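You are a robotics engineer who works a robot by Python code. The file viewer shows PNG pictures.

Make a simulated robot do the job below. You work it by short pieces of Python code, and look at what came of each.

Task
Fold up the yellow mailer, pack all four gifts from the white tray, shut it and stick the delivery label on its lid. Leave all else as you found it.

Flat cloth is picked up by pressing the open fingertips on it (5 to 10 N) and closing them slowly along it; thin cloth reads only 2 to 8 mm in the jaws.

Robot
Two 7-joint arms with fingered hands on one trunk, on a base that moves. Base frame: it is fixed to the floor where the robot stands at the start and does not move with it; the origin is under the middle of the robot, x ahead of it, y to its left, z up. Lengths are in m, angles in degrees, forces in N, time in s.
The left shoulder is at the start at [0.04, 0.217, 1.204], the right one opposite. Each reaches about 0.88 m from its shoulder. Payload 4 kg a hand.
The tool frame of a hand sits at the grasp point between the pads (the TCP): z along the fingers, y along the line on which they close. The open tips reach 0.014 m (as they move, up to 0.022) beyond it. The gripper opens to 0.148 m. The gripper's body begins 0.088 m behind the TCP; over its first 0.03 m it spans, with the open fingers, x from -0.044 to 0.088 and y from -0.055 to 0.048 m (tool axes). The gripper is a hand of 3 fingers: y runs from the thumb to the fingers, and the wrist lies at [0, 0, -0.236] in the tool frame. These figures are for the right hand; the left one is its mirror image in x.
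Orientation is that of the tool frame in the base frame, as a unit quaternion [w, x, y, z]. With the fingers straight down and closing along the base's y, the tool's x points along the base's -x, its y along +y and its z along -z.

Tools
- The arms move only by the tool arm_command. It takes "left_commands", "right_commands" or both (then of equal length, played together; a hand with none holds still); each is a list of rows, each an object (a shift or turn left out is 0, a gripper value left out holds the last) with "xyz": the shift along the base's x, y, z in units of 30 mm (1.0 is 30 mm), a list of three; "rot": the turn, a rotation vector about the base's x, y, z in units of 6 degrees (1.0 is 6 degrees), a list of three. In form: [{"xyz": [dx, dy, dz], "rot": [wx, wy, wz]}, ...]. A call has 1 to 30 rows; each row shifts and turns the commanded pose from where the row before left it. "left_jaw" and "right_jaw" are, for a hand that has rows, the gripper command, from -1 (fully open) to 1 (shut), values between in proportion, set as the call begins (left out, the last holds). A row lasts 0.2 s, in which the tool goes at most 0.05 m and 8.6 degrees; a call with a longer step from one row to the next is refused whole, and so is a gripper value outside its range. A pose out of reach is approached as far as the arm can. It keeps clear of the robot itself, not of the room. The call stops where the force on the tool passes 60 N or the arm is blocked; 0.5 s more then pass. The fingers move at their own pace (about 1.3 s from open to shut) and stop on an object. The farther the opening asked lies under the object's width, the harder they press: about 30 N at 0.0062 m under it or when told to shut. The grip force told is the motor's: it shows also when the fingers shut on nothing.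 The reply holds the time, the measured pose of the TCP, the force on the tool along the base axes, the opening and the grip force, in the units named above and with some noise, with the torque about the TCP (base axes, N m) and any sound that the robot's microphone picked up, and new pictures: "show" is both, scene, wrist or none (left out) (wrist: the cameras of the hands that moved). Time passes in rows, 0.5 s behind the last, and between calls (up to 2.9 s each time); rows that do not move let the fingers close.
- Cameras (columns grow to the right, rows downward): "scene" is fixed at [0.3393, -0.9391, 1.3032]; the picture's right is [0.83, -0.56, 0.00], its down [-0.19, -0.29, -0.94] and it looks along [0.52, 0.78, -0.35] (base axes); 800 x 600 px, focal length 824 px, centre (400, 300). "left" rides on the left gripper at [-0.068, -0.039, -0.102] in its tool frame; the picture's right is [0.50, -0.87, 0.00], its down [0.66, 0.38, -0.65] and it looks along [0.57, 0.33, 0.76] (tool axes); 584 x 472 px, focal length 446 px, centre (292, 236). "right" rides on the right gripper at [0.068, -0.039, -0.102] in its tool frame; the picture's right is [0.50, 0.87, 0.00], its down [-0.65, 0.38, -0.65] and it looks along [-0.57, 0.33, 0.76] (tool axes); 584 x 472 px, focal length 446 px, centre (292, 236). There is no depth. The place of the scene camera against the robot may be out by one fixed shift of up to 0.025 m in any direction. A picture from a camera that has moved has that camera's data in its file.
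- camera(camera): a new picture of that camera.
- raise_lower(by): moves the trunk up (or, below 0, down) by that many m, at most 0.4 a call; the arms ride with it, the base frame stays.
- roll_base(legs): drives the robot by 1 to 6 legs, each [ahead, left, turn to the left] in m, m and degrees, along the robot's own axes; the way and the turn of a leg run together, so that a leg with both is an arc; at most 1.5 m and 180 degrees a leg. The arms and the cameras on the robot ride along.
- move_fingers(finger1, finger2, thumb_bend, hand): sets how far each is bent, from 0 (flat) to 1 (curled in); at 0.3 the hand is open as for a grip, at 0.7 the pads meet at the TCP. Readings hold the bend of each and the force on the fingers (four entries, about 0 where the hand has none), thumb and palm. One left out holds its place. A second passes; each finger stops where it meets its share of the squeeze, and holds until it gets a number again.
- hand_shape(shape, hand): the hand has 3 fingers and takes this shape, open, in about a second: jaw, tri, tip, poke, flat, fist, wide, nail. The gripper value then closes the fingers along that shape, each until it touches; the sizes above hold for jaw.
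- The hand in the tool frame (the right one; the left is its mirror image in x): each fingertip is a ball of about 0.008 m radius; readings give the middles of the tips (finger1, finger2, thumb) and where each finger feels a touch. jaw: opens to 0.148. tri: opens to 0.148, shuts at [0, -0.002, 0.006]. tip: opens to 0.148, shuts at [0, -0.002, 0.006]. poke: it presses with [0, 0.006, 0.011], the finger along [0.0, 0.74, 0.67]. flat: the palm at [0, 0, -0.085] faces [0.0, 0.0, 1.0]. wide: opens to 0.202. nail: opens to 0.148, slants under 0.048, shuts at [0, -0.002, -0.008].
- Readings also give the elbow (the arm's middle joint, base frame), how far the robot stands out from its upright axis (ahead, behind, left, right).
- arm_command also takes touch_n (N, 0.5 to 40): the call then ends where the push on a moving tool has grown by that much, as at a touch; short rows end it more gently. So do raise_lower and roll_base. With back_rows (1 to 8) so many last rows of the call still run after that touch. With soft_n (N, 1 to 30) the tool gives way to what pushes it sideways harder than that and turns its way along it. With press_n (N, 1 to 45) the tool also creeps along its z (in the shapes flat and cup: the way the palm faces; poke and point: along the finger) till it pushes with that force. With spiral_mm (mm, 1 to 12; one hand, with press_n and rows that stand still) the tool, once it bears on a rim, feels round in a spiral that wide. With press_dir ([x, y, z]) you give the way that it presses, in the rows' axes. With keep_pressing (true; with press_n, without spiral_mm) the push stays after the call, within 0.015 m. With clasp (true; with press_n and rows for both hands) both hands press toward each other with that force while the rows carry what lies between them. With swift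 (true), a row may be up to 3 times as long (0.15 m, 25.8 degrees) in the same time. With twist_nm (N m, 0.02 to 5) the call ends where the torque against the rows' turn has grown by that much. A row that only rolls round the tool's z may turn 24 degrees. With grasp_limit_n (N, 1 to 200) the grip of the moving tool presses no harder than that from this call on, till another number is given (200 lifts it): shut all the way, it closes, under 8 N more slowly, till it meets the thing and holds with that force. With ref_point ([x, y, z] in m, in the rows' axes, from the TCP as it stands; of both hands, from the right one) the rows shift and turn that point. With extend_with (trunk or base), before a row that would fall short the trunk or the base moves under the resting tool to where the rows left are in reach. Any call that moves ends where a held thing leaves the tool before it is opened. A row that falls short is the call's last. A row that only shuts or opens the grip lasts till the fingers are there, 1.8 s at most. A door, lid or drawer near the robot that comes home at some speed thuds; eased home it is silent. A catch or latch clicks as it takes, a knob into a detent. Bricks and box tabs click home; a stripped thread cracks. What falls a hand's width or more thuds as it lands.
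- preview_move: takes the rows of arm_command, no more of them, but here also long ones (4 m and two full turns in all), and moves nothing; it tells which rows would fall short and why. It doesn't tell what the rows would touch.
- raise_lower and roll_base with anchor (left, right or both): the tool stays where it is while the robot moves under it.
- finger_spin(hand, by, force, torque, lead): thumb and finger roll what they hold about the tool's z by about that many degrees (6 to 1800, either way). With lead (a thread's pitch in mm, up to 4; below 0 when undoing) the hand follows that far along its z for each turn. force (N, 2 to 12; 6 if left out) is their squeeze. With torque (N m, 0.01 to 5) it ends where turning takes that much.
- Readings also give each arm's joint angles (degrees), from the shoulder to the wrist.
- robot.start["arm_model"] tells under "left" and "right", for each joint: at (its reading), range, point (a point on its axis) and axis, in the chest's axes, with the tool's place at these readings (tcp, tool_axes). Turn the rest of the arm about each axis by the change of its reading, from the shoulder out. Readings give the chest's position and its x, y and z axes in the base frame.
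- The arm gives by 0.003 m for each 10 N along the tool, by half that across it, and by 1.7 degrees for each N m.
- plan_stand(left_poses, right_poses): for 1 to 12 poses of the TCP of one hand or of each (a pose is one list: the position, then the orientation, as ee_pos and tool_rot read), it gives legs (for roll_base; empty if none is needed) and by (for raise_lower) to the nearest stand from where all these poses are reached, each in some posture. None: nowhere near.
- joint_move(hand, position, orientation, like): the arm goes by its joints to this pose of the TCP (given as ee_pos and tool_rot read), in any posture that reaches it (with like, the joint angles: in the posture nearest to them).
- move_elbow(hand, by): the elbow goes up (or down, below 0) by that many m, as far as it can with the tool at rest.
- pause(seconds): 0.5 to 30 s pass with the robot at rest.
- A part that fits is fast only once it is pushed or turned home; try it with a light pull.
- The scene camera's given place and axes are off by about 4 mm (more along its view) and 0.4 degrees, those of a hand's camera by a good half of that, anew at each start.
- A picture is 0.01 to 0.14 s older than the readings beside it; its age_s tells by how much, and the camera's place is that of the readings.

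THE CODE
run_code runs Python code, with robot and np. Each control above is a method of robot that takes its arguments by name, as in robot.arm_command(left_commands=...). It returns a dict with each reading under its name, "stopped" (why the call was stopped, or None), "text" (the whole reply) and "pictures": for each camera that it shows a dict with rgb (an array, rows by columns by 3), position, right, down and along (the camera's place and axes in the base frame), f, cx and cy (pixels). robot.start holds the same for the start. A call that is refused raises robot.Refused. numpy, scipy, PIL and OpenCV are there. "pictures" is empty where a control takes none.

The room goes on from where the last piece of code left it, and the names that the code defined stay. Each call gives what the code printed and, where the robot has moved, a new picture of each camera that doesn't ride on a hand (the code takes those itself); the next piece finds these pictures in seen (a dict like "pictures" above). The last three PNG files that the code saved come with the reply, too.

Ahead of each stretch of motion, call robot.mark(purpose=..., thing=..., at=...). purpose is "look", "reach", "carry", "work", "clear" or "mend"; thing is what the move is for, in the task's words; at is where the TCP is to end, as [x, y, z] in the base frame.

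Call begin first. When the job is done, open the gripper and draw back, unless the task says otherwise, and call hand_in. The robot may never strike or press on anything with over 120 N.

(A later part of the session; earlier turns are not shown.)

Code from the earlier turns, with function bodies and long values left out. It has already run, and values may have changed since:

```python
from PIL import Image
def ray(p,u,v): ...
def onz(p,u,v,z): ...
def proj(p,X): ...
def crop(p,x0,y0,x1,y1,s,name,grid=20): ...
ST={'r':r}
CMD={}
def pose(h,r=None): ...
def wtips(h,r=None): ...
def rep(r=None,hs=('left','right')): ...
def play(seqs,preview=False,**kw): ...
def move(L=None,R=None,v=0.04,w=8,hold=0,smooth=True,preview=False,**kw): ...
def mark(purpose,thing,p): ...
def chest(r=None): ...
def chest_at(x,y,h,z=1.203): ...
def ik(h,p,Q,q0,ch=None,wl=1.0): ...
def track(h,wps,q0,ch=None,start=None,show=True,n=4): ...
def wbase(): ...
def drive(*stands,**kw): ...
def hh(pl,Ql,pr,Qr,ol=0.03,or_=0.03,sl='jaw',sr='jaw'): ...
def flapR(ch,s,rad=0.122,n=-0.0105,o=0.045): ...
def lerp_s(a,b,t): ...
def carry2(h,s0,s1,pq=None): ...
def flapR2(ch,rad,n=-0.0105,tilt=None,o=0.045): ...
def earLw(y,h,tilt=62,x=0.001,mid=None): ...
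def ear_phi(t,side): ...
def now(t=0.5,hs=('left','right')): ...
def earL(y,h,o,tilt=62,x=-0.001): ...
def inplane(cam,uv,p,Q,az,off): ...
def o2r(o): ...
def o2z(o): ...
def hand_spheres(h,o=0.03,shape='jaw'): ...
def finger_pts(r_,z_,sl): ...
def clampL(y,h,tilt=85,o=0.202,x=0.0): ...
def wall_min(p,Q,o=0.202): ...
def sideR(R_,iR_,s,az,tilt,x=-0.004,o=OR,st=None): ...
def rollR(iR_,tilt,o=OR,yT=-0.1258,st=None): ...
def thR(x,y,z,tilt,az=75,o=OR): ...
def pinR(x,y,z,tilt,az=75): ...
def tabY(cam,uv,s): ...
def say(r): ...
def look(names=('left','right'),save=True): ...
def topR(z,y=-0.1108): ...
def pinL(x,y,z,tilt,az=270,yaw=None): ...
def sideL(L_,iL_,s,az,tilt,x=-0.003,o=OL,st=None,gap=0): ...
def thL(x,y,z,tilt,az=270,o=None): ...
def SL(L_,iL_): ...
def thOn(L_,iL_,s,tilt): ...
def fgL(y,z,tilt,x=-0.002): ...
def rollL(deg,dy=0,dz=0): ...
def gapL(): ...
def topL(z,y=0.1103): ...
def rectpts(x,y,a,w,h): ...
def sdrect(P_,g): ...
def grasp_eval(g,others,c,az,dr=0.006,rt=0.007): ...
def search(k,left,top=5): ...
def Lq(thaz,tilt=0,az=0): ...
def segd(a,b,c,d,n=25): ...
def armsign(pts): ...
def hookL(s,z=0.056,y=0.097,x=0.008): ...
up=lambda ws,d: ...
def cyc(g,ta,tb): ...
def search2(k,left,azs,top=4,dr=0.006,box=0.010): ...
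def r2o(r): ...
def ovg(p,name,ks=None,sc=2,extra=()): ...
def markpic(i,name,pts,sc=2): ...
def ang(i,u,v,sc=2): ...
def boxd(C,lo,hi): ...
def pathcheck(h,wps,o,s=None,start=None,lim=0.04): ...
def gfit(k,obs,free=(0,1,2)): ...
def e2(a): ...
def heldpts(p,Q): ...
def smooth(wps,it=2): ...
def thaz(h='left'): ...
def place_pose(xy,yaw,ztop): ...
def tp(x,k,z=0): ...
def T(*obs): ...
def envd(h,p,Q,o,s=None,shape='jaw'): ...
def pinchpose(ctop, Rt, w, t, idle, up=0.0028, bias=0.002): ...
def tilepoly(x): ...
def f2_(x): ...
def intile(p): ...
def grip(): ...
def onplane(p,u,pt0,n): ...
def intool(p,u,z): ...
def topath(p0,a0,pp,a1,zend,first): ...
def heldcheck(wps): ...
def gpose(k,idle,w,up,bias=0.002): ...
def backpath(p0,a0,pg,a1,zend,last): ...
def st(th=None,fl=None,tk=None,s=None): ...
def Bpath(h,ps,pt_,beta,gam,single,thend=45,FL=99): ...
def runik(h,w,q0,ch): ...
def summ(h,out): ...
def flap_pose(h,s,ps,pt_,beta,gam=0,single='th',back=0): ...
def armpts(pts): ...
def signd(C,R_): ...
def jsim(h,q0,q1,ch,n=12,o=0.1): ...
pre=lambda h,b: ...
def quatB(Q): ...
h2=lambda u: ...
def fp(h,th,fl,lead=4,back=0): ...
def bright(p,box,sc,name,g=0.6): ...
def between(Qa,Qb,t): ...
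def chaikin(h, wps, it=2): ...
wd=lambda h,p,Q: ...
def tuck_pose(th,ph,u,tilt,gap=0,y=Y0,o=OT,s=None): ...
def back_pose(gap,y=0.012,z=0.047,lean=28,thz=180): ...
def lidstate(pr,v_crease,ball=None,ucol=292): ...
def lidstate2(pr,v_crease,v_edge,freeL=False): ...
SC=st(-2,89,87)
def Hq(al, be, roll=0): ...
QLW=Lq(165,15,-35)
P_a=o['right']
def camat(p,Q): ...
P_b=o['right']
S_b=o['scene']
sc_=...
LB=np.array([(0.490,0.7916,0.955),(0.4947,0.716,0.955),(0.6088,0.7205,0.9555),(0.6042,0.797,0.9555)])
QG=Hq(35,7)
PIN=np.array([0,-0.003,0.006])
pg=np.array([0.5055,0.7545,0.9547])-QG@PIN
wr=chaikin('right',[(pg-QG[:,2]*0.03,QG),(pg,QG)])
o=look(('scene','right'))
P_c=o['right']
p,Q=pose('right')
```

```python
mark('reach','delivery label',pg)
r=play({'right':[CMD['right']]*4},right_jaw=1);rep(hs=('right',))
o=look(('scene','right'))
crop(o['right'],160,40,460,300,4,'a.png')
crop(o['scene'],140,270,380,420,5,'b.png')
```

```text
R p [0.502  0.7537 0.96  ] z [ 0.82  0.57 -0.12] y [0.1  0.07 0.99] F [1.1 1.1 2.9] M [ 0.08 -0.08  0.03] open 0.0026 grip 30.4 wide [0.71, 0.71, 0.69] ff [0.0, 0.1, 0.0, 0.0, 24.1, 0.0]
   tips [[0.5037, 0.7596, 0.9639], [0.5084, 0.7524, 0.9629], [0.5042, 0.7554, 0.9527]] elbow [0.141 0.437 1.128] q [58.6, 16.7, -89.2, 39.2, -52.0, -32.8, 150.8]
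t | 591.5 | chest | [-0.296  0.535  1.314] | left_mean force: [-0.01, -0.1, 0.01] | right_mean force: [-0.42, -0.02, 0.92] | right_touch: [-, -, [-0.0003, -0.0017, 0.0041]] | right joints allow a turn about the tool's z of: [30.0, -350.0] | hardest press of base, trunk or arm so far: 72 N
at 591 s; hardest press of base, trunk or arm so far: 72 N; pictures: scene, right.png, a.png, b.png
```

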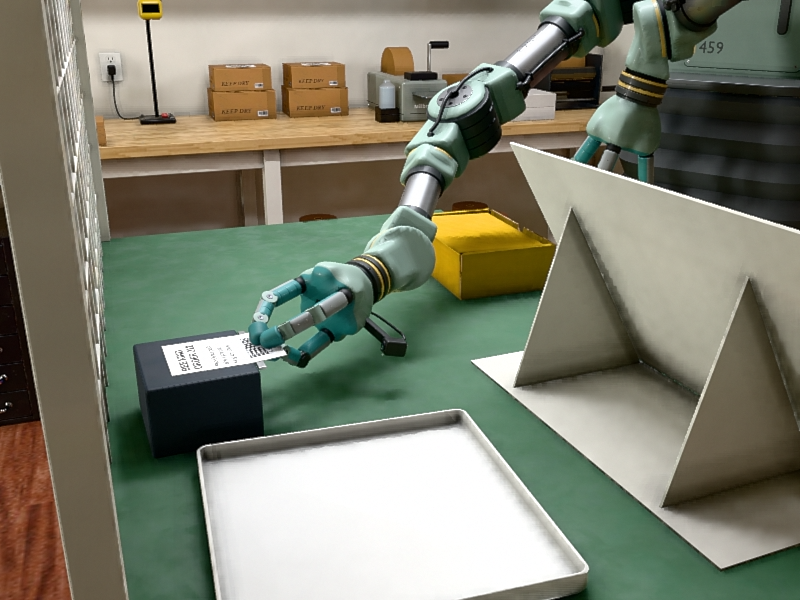

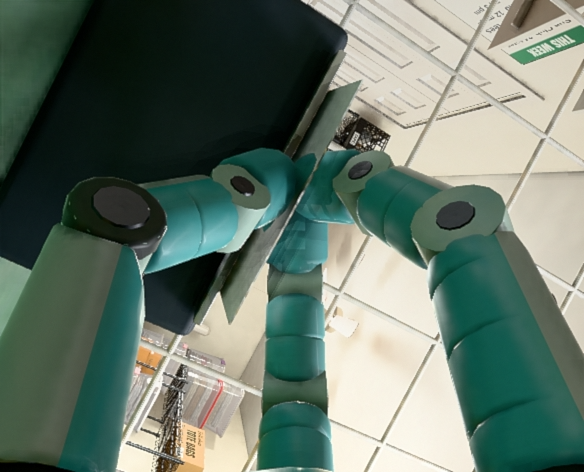

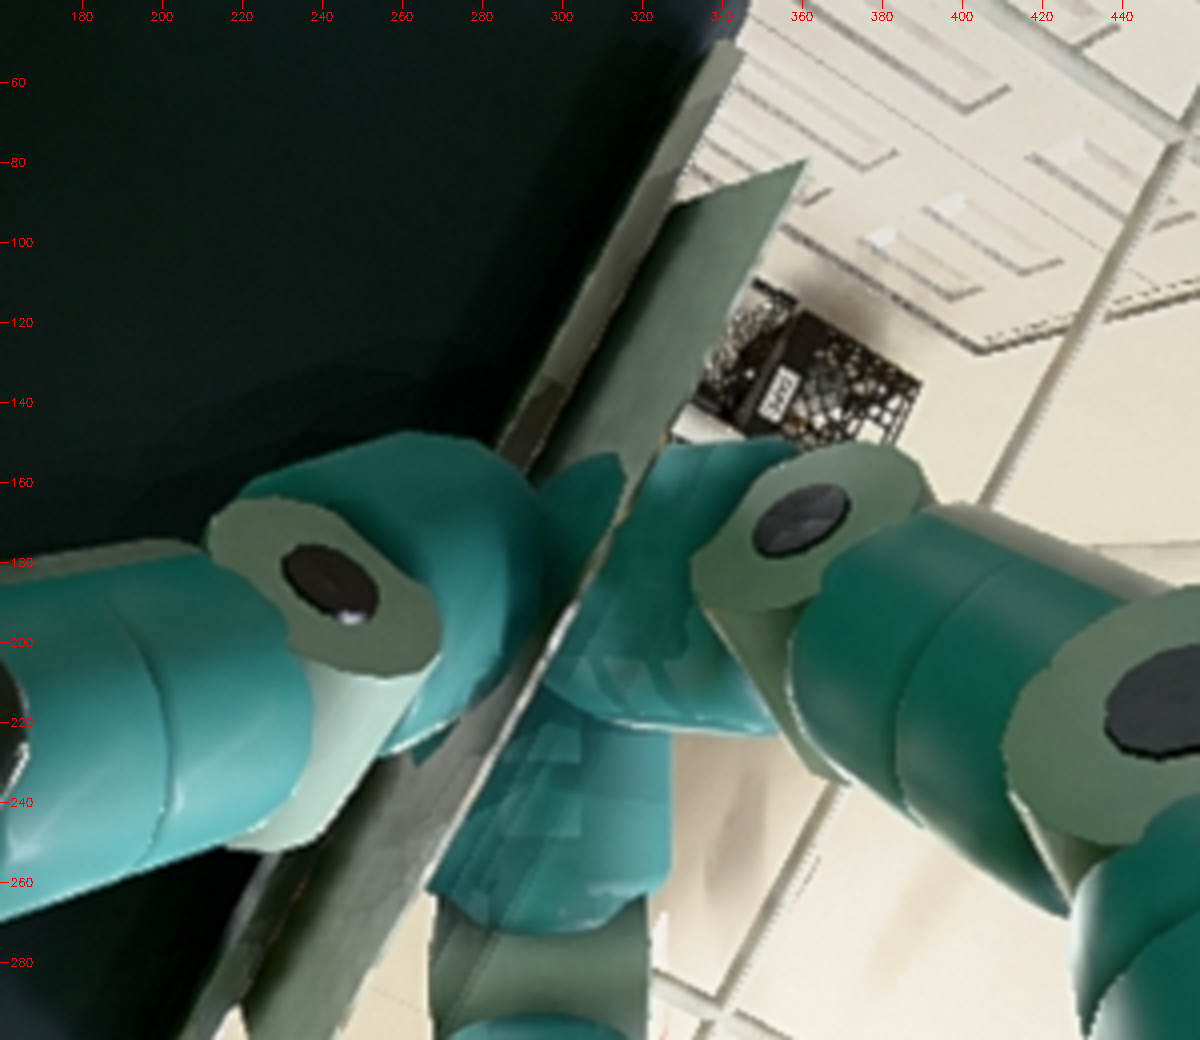

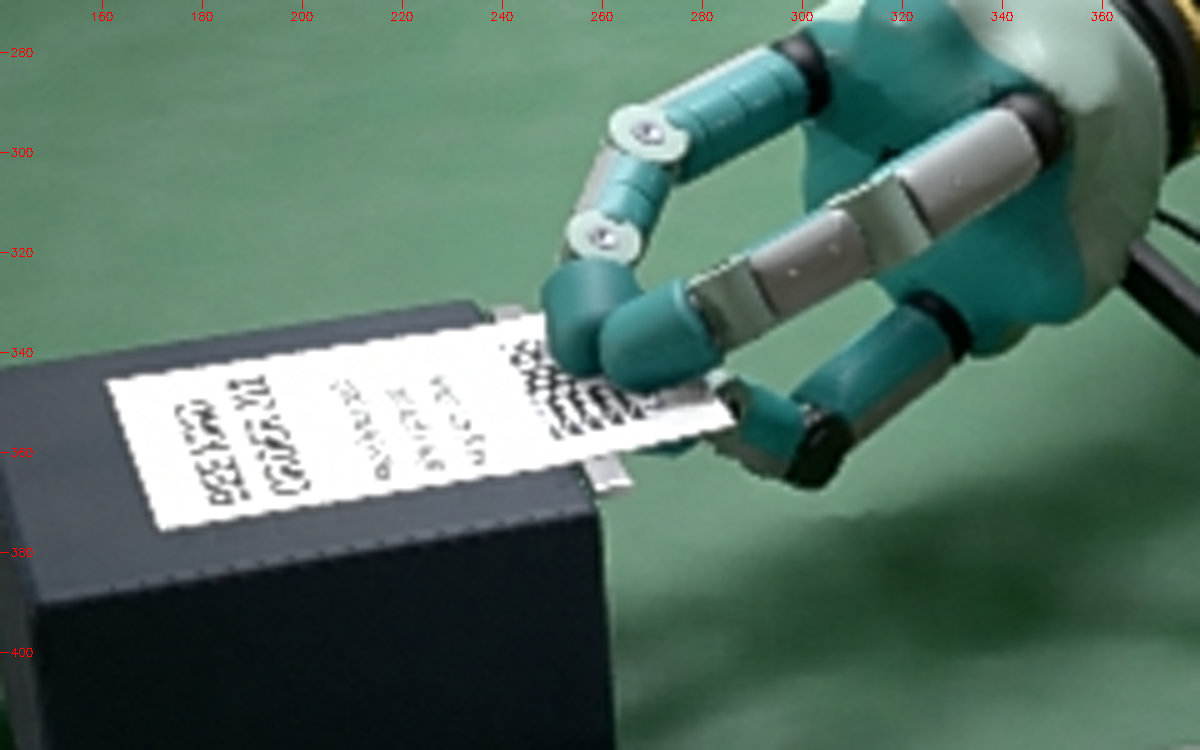

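```python
for i in range(3): now(0.5,('right',))
o=look(('scene','right'))
crop(o['right'],200,100,400,300,5,'a.png')
crop(o['scene'],140,270,380,420,5,'b.png')
```

```text
R p [0.502  0.7537 0.96  ] z [ 0.81  0.57 -0.12] y [0.09 0.07 0.99] F [1.  1.3 2.3] M [ 0.07 -0.08  0.  ] open 0.0026 grip 29.9 wide [0.71, 0.71, 0.69] ff [0.0, 0.0, 0.1, 0.0, 24.1, 0.1]
   tips [[0.5037, 0.7596, 0.9639], [0.5084, 0.7524, 0.9629], [0.5042, 0.7554, 0.9527]] elbow [0.141 0.437 1.128] q [58.5, 16.7, -89.2, 39.2, -52.1, -32.9, 150.9]
t | 592.0 | chest | [-0.296  0.535  1.314] | left_mean force: [0.31, 0.08, -0.26] | right_mean force: [-1.49, -0.88, 2.9] | right_touch: [-, -, [-0.0004, -0.002, 0.0034]] | hardest press of base, trunk or arm so far: 72 N
R p [0.502  0.7537 0.96  ] z [ 0.81  0.57 -0.12] y [0.09 0.07 0.99] F [2.3 1.2 3.3] M [ 0.11 -0.1   0.  ] open 0.0026 grip 29.6 wide [0.71, 0.71, 0.69] ff [0.1, 0.1, 0.0, 0.1, 24.2, 0.1]
   tips [[0.5037, 0.7596, 0.9639], [0.5084, 0.7524, 0.9629], [0.5042, 0.7554, 0.9527]] elbow [0.141 0.437 1.128] q [58.5, 16.7, -89.2, 39.2, -52.1, -32.9, 150.9]
t | 592.5 | chest | [-0.296  0.535  1.314] | left_mean force: [-0.23, -0.4, 0.2] | right_mean force: [-2.01, -0.73, 3.0] | right_touch: [-, -, [-0.0002, -0.0016, 0.0039]] | hardest press of base, trunk or arm so far: 72 N
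R p [0.502  0.7537 0.96  ] z [ 0.81  0.57 -0.12] y [0.09 0.07 0.99] F [1.7 1.6 2.9] M [ 0.1  -0.06  0.02] open 0.0026 grip 29.9 wide [0.71, 0.71, 0.69] ff [0.0, 0.0, 0.0, 0.1, 24.3, 0.0]
   tips [[0.5037, 0.7596, 0.9639], [0.5084, 0.7524, 0.9629], [0.5042, 0.7554, 0.9527]] elbow [0.141 0.437 1.128] q [58.5, 16.7, -89.2, 39.2, -52.1, -32.9, 150.9]
t | 593.0 | chest | [-0.296  0.535  1.314] | left_mean force: [0.08, -0.08, 0.11] | right_mean force: [-1.54, -0.58, 2.63] | right_touch: [-, -, [0.0003, -0.002, 0.004]] | hardest press of base, trunk or arm so far: 72 N
at 593 s; hardest press of base, trunk or arm so far: 72 N; pictures: scene, right.png, a.png, b.png
```

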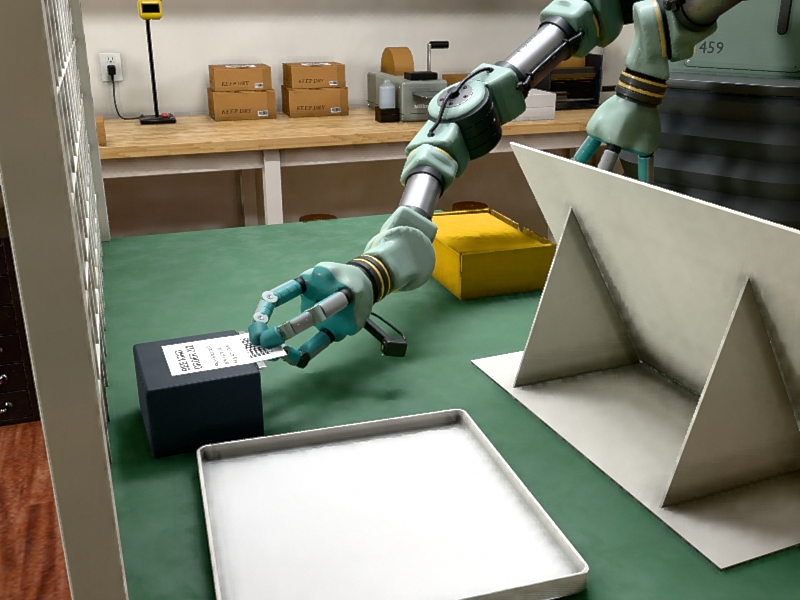

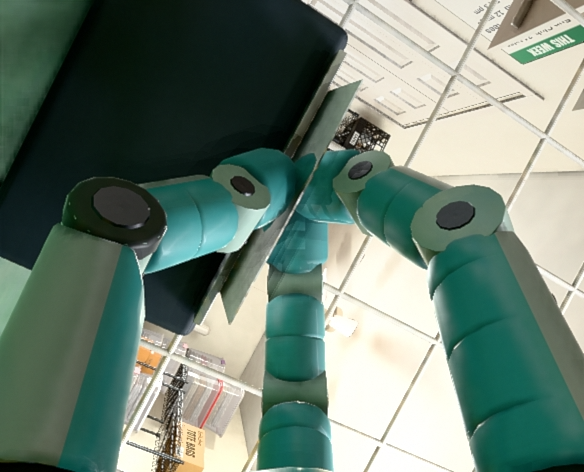

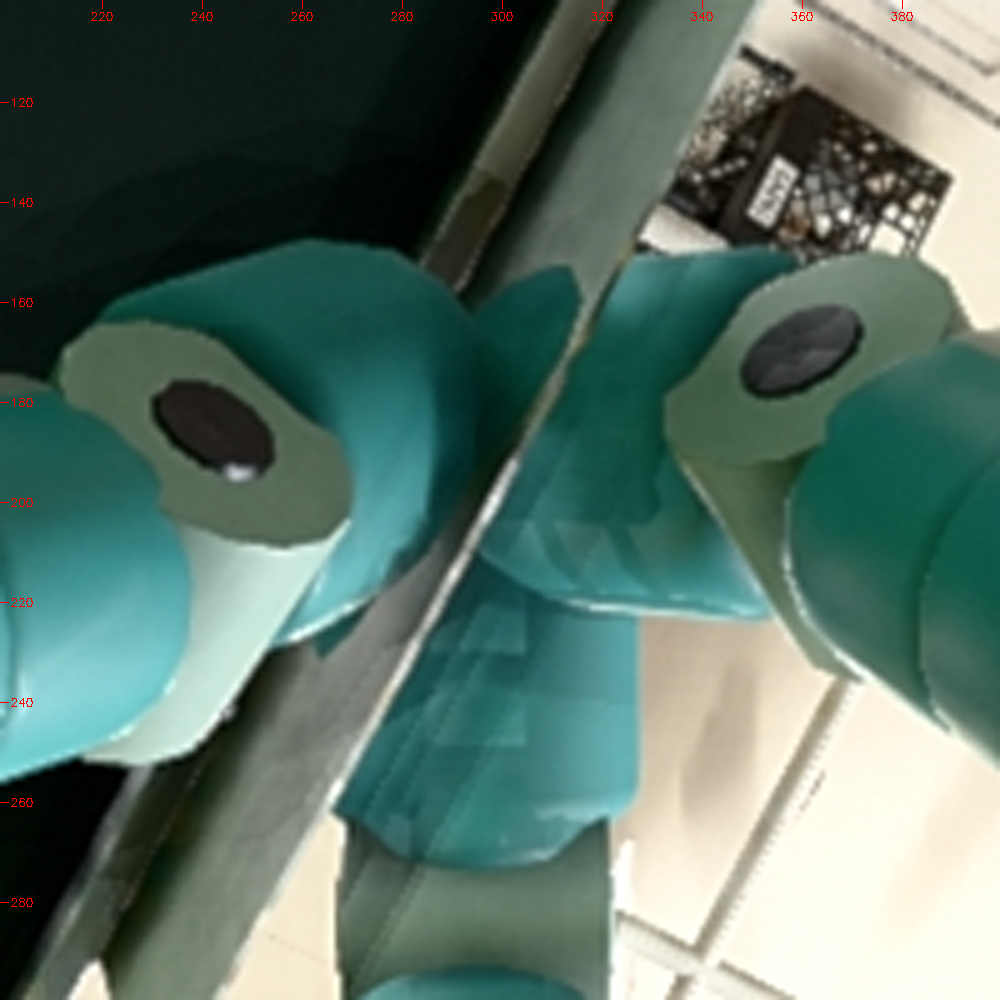

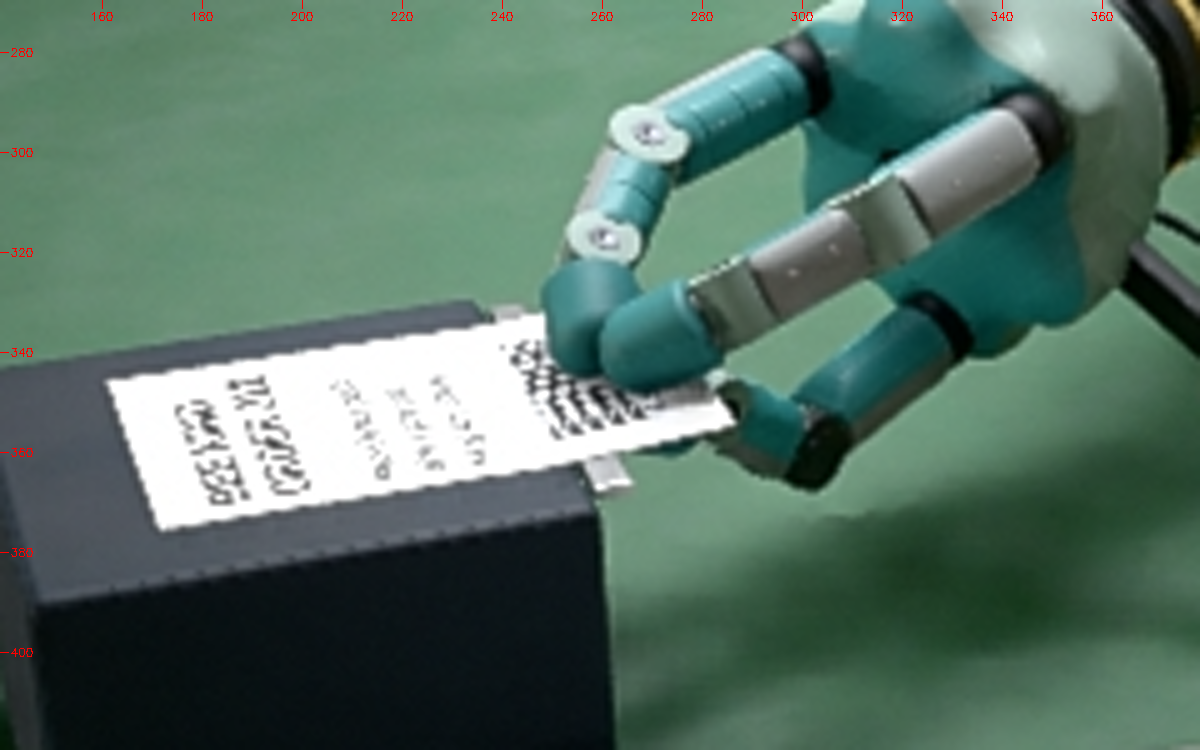

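```python
p,Q=CMD['right']
mark('carry','delivery label',p+[-0.012,-0.004,0.035])
r=move(R=[(p+[-0.012,-0.004,0.035],Q)],v=0.005,touch_n=8);rep(hs=('right',))
o=look(('scene','right'))
crop(o['scene'],140,250,380,420,5,'b.png')
```

```text
R p [0.4891 0.7482 0.9942] z [ 0.81  0.57 -0.12] y [0.1  0.07 0.99] F [-0.6 -0.5 -0.2] M [0.02 0.03 0.  ] open 0.0026 grip 29.9 wide [0.71, 0.71, 0.69] ff [0.0, 0.0, 0.1, 0.0, 26.3, 0.1]
   tips [[0.4907, 0.7541, 0.9972], [0.4954, 0.747, 0.9971], [0.4912, 0.7499, 0.9869]] elbow [0.158 0.402 1.148] q [60.6, 23.4, -89.4, 55.8, -33.9, -38.3, 134.4]
t | 595.4 | chest | [-0.296  0.534  1.318] | right_touch: [-, -, [-0.0003, -0.0022, 0.0038]] | right joints allow a turn about the tool's z of: [230.0, -340.0] | hardest press of base, trunk or arm so far: 72 N
at 595 s; hardest press of base, trunk or arm so far: 72 N; pictures: scene, scene.png, right.png, b.png
```

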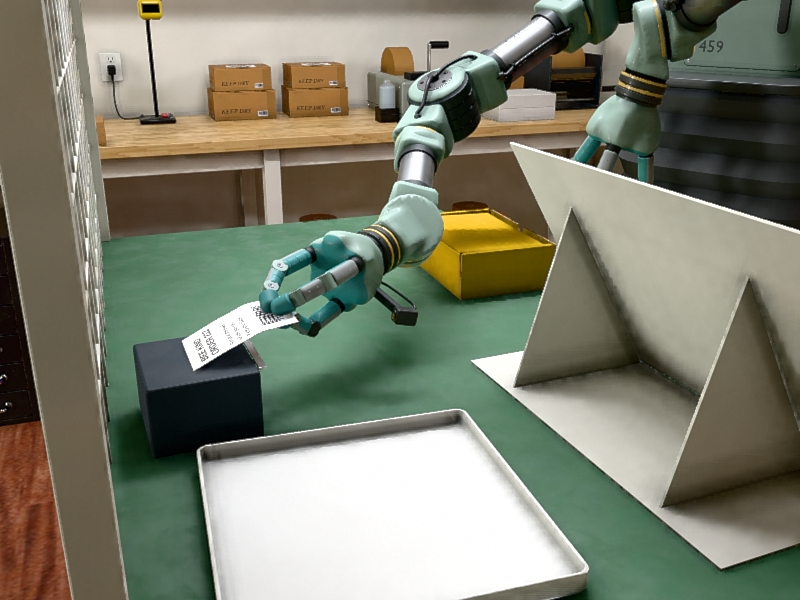

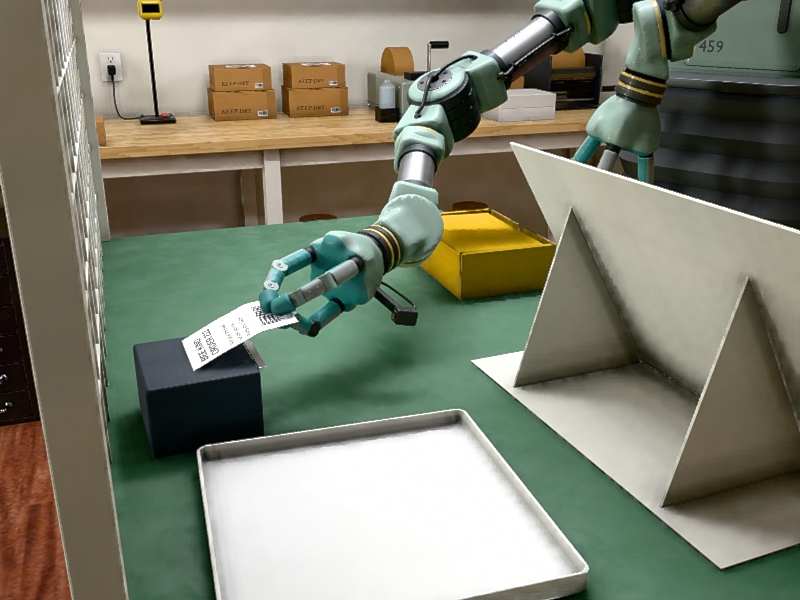

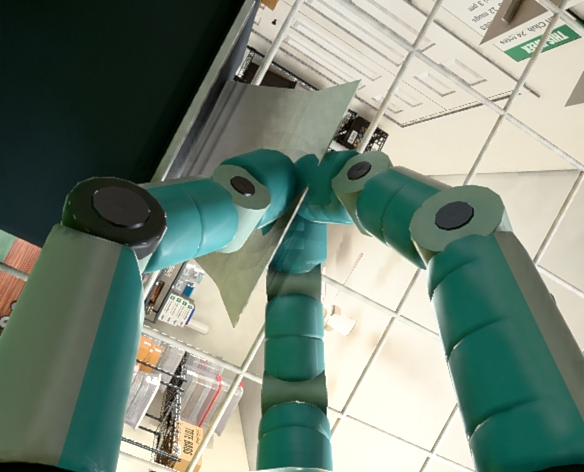

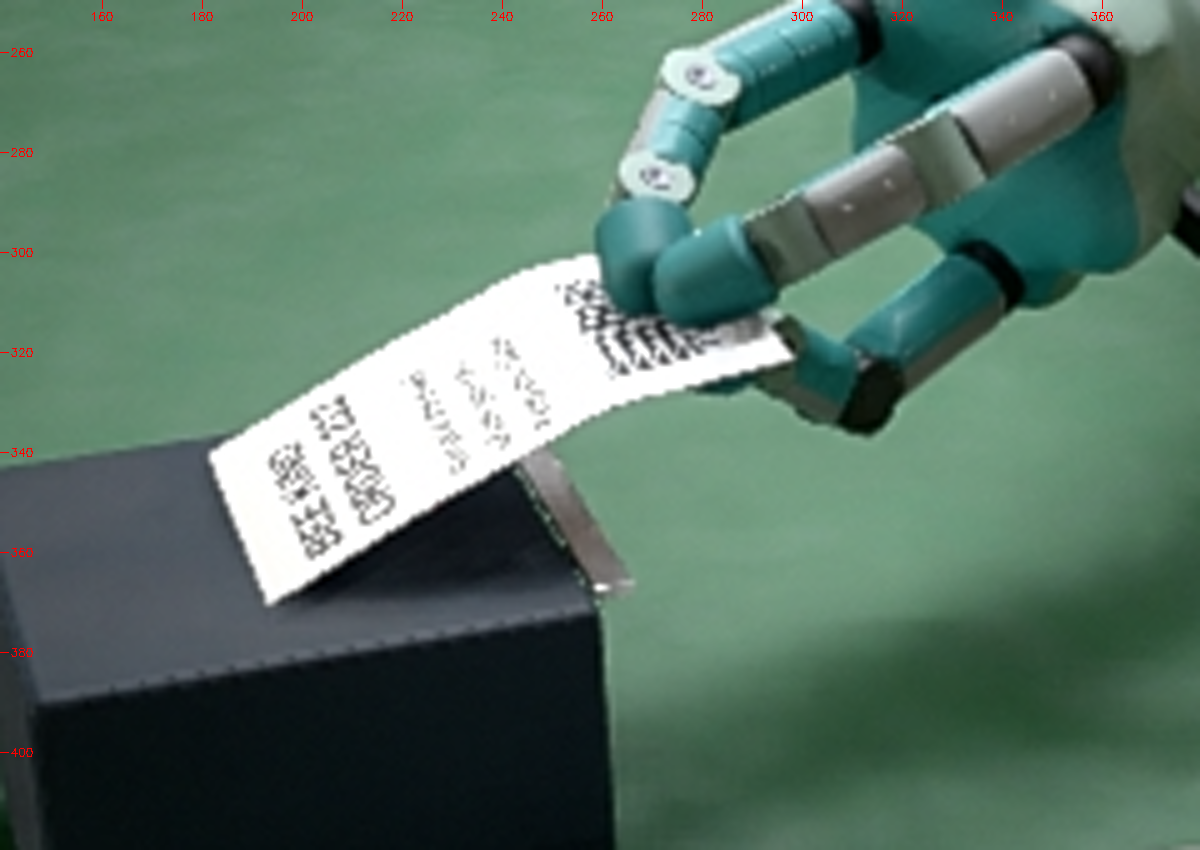

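```python
S_lift=o['scene'];R_lift=o['right'];pose_lift=pose('right')
QC=Hq(33,8)
wr=chaikin('right',[((0.478,0.742,1.055),QG),((0.40,0.645,1.07),QC),((0.30,0.525,1.065),QC)])
pathcheck('right',wr,0.003,s=SC,lim=0.1);print([hh(*pose('left'),p,Q,0.041,0.003) for p,Q in wr])
out=runik('right',wr,ST['r']['right_joint angles'],chest());print(summ('right',out))
q=out[-1][0];b=np.array(wbase());S2=(-0.42,0.36,8)
for t in np.linspace(0,1,4)[1:]:
    q,e,pts=ik('right',*wr[-1],q,chest_at(*(b+(np.array(S2)-b)*t),1.319));print(q.round(0),round(e,1),pts[3].round(2))
ch2=chest_at(*S2,1.319)
q=track('right',[((0.17,0.44,1.05),QC),((0.07,0.375,1.02),Hq(32,7)),((0.056,0.375,0.972),Hq(32,12)),((0.0,0.34,0.97),Hq(32,12))],q,ch2)
q,e,pts=ik('left',(0.165,0.365,0.97),QLW,ST['r']['left_joint angles'],ch2);print('left press',q.round(0),round(e,1),pts[3].round(2),pts[5].round(2))
move(R=wr,v=0.03,preview=True)
```

```text
right printer 31 th1 [0.49 0.75 1.  ] | label 13 th1 [0.49 0.75 1.  ] | sign 71 wrist [0.47 0.73 1.05] | box 69 cam [0.3  0.52 1.06]
['f21-wrist:170', 'f21-wrist:165', 'f21-wrist:158', 'f21-wrist:151', 'f11-wrist:136', 'f12-wrist:119', 'f12-wrist:107', 'f12-wrist:102', 'f11-cam:112']
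err 0.0 jump 12 marg 17 q0 [ 62.  27. -88.  63. -26. -40. 126.] q1 [ 41.  66. -80. 127. -18. -69. 122.] |q6|max 69 elb0 [0.17 0.37 1.17] elb1 [0.09 0.13 1.19]
[ 51.  48. -82. 112. -12. -62. 112.] 0.0 [0.06 0.13 1.16]
[ 58.  30. -84.  94. -10. -53. 108.] 0.0 [0.03 0.13 1.15]
[ 63.  11. -86.  70. -14. -41. 107.] 0.0 [-0.02  0.16  1.16]
r [0.17 0.44 1.05] err 0.0 q [ 50.  29. -83. 108. -11. -62. 103.] elb [-0.07  0.04  1.11] wr [-0.03  0.31  1.08]
r [0.07  0.375 1.02 ] err 0.0 q [ 35.  39. -83. 124. -24. -69. 106.] elb [-0.14 -0.03  1.07] wr [-0.13  0.25  1.05]
r [0.056 0.375 0.972] err 0.0 q [ 31.  38. -83. 120. -24. -67. 104.] elb [-0.16 -0.02  1.06] wr [-0.14  0.25  1.02]
r [0.   0.34 0.97] err 0.0 q [ 23.  43. -83. 128. -31. -70. 105.] elb [-0.2  -0.06  1.06] wr [-0.2   0.22  1.02]
left press [  84.    2. -105.   68.  103.  -70.   66.] 0.0 [-0.05  0.61  1.28] [0.12 0.4  1.2 ]
every row is in reach
right fingertips at the last pose, as now bent (base frame): [[0.903, -0.037, 1.068], [0.9, -0.029, 1.068], [0.903, -0.033, 1.058]]
at 595 s; hardest press of base, trunk or arm so far: 72 N; pictures: scene
```

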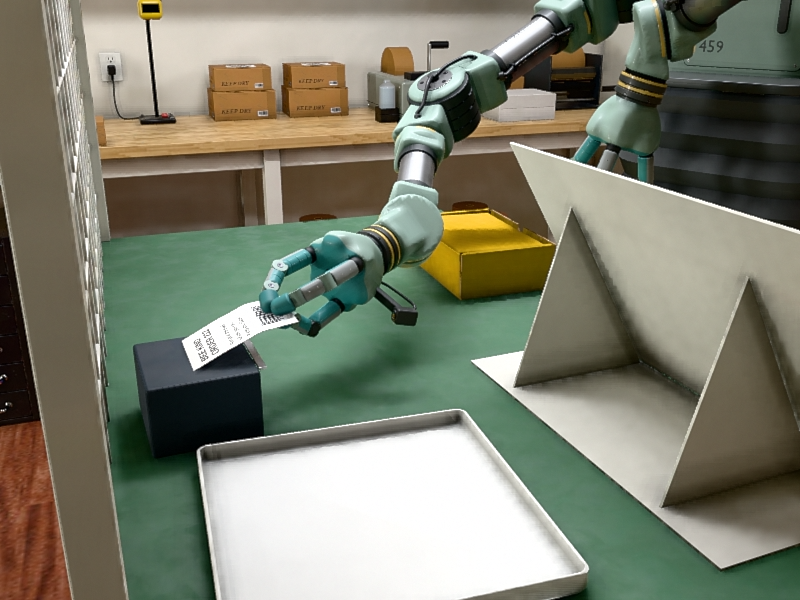

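```python
mark('carry','delivery label',(0.06,0.375,0.975))
r=move(R=wr,v=0.028);rep(hs=('right',))
o=look(('scene','right','left'),save=False)
S_h=o['scene'];R_h=o['right'];pose_h=pose('right')
Image.fromarray(o['right']['rgb']).save('right.png')
crop(o['scene'],250,110,490,290,5,'b.png')
```

```text
R p [0.2979 0.5263 1.0662] z [ 0.83  0.54 -0.14] y [0.11 0.08 0.99] F [ 0.4 -0.4 -0.1] M [ 0.01 -0.02  0.  ] open 0.0026 grip 30.3 wide [0.71, 0.71, 0.69] ff [0.1, 0.0, 0.1, 0.0, 25.7, 0.1]
   tips [[0.2998, 0.5321, 1.0692], [0.3043, 0.5248, 1.069], [0.3, 0.5279, 1.0589]] elbow [0.104 0.139 1.204] q [49.0, 66.4, -89.9, 128.4, -17.8, -73.3, 126.6]
t | 599.0 | chest | [-0.296  0.532  1.317] | right_touch: [-, -, [-0.0005, -0.0017, 0.0033]] | right joints allow a turn about the tool's z of: [180.0, -330.0] | hardest press of base, trunk or arm so far: 72 N
at 599 s; hardest press of base, trunk or arm so far: 72 N; pictures: scene, right.png, b.png
```

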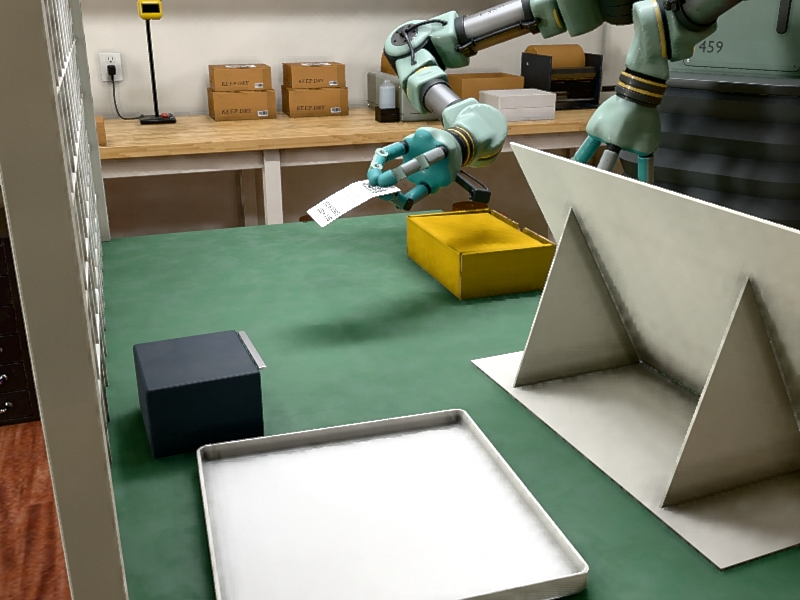

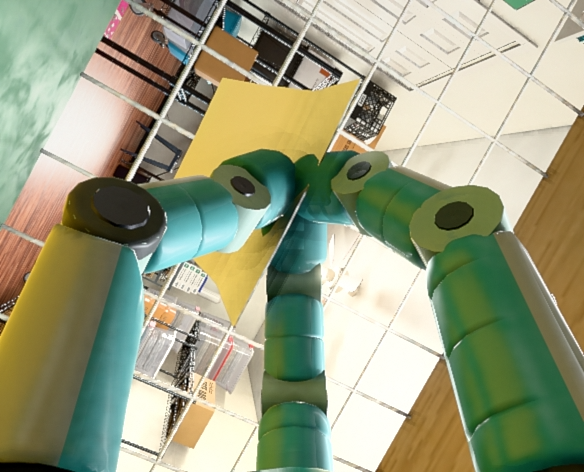

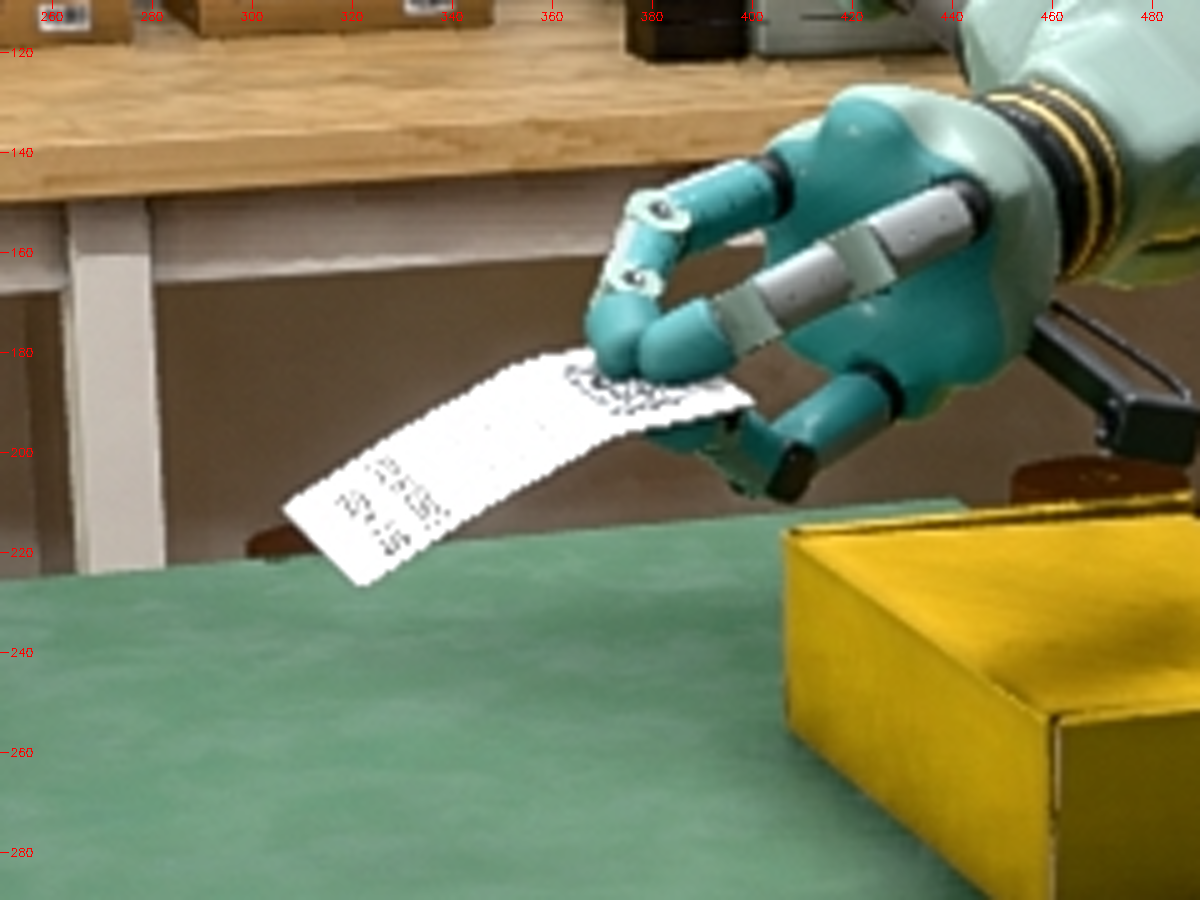

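```python
crop(R_h,160,50,400,350,4,'a.png')
p,Q=pose_h
FL=T((R_h,(360,79.5)),(S_h,(400.3,190)));BL=T((R_h,(223,78)),(S_h,(322,227)))
print(FL,BL)
print('tool FL',((FL[0]-p)@Q).round(4),'BL',((BL[0]-p)@Q).round(4),'world rel',(FL[0]-p).round(4),(BL[0]-p).round(4))
drive(S2,anchor='both');rep()
```

```text
(array([0.288 , 0.5643, 1.0625]), [[-0.5, -0.4], [0.0, -0.1]]) (array([0.3935, 0.5661, 1.0239]), [[-1.1, -1.2], [-0.1, -0.5]])
tool FL [ 0.0373 -0.002   0.0129] BL [-0.019  -0.028   0.1066] world rel [-0.0099  0.038  -0.0037] [ 0.0955  0.0399 -0.0423]
[[-0.1631, -0.1254, -20.05]]
base [-0.419  0.368  8.05 ] None
L p [0.0336 0.624  1.0313] z [ 0.21 -0.15 -0.97] y [ 0.94 -0.24  0.25] F [-0.4 -0.2  0.4] M [ 0.04  0.01 -0.03] open 0.0412 grip 0.0 wide [0.59, 0.59, 0.59] ff [0.0, 0.0, 0.1, 0.0, 0.0, 0.0]
   tips [[0.0418, 0.5964, 1.0311], [0.0545, 0.6439, 1.0268], [0.0084, 0.6301, 1.0189]] elbow [-0.175  0.865  1.372] q [104.7, 45.7, -121.5, 116.8, 98.6, -62.2, 65.9]
R p [0.3003 0.5304 1.0653] z [ 0.83  0.53 -0.14] y [0.12 0.08 0.99] F [-0.9  0.7 -0.4] M [ 0.02 -0.01 -0.02] open 0.0026 grip 29.8 wide [0.72, 0.71, 0.69] ff [0.0, 0.1, 0.1, 0.0, 25.9, 0.2]
   tips [[0.3022, 0.5362, 1.0683], [0.3066, 0.5289, 1.0681], [0.3024, 0.5319, 1.058]] elbow [-0.004  0.154  1.178] q [67.5, 12.6, -93.4, 74.5, -11.3, -46.6, 113.7]
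t | 603.8 | chest | [-0.41   0.366  1.316] | right_touch: [-, -, [0.0003, -0.0024, 0.0044]] | hardest press of base, trunk or arm so far: 72 N
at 604 s; hardest press of base, trunk or arm so far: 72 N; pictures: scene, a.png
```

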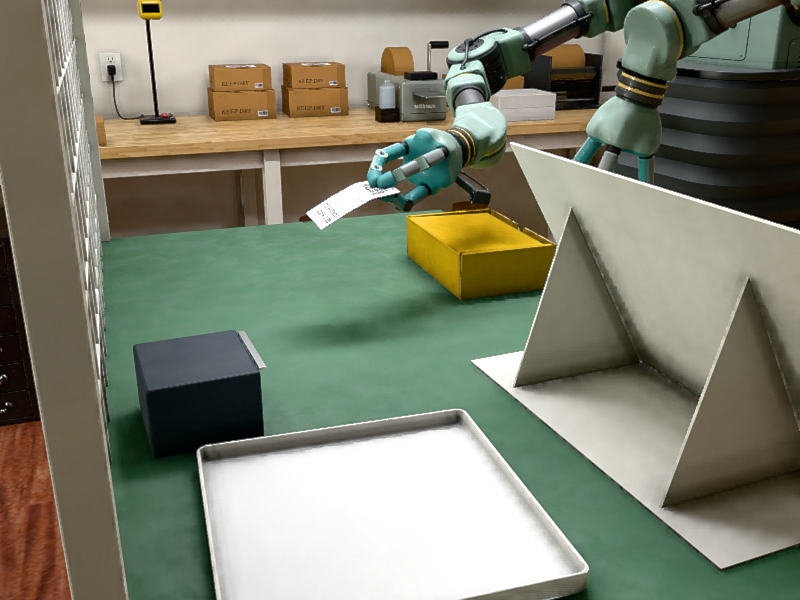

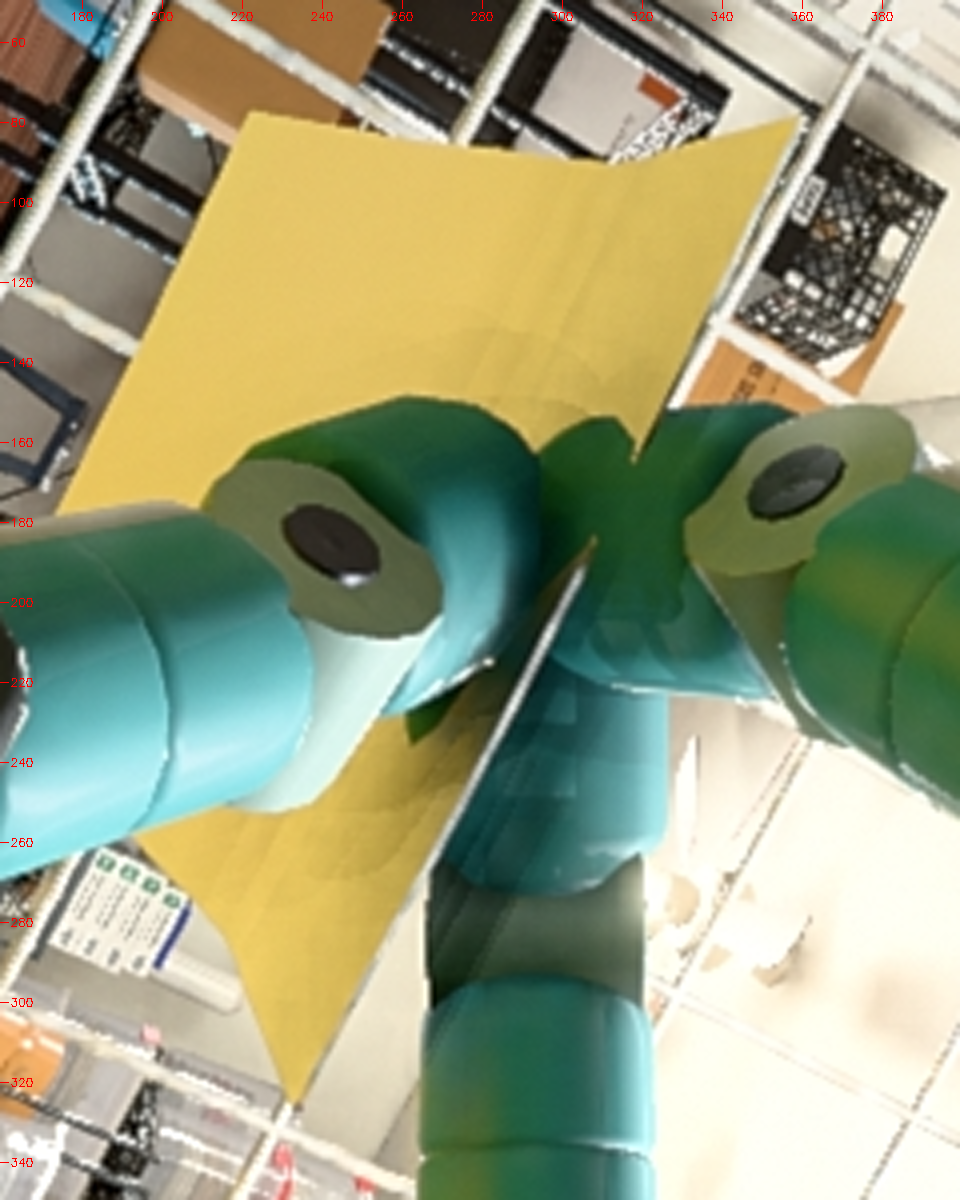

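```python
o=look(('scene','right','left'),save=False)
S_i=o['scene'];R_i=o['right'];pose_i=pose('right')
crop(R_i,160,50,400,350,4,'a.png');crop(S_i,280,150,440,260,7,'b.png');crop(S_i,395,195,565,310,7,'c.png')
p,Q=pose_h
fl=(FL[0]-p)@Q;bl=(BL[0]-p)@Q
o_,d_=ray(R_h,233,326.5);d_=d_/np.linalg.norm(d_)
for w in(0.074,0.076):
    b=(o_-FL[0])@d_;c=(o_-FL[0])@(o_-FL[0])-w*w;t=-b+np.sqrt(b*b-c);FR=o_+t*d_
    ey=(FL[0]-FR)/w;print(w,'FR',FR.round(4),'ey',ey.round(3),'BR proj',proj(S_h,BL[0]-ey*w).round(1),'dot',((BL[0]-FL[0])@ey).round(4))
```

```text
0.074 FR [0.2903 0.4904 1.0653] ey [-0.032  0.999 -0.038] BR proj [306.3 210.7] dot -0.0
0.076 FR [0.2958 0.4888 1.0664] ey [-0.103  0.993 -0.052] BR proj [302.  209.9] dot -0.007
at 604 s; hardest press of base, trunk or arm so far: 72 N; pictures: a.png, b.png, c.png
```

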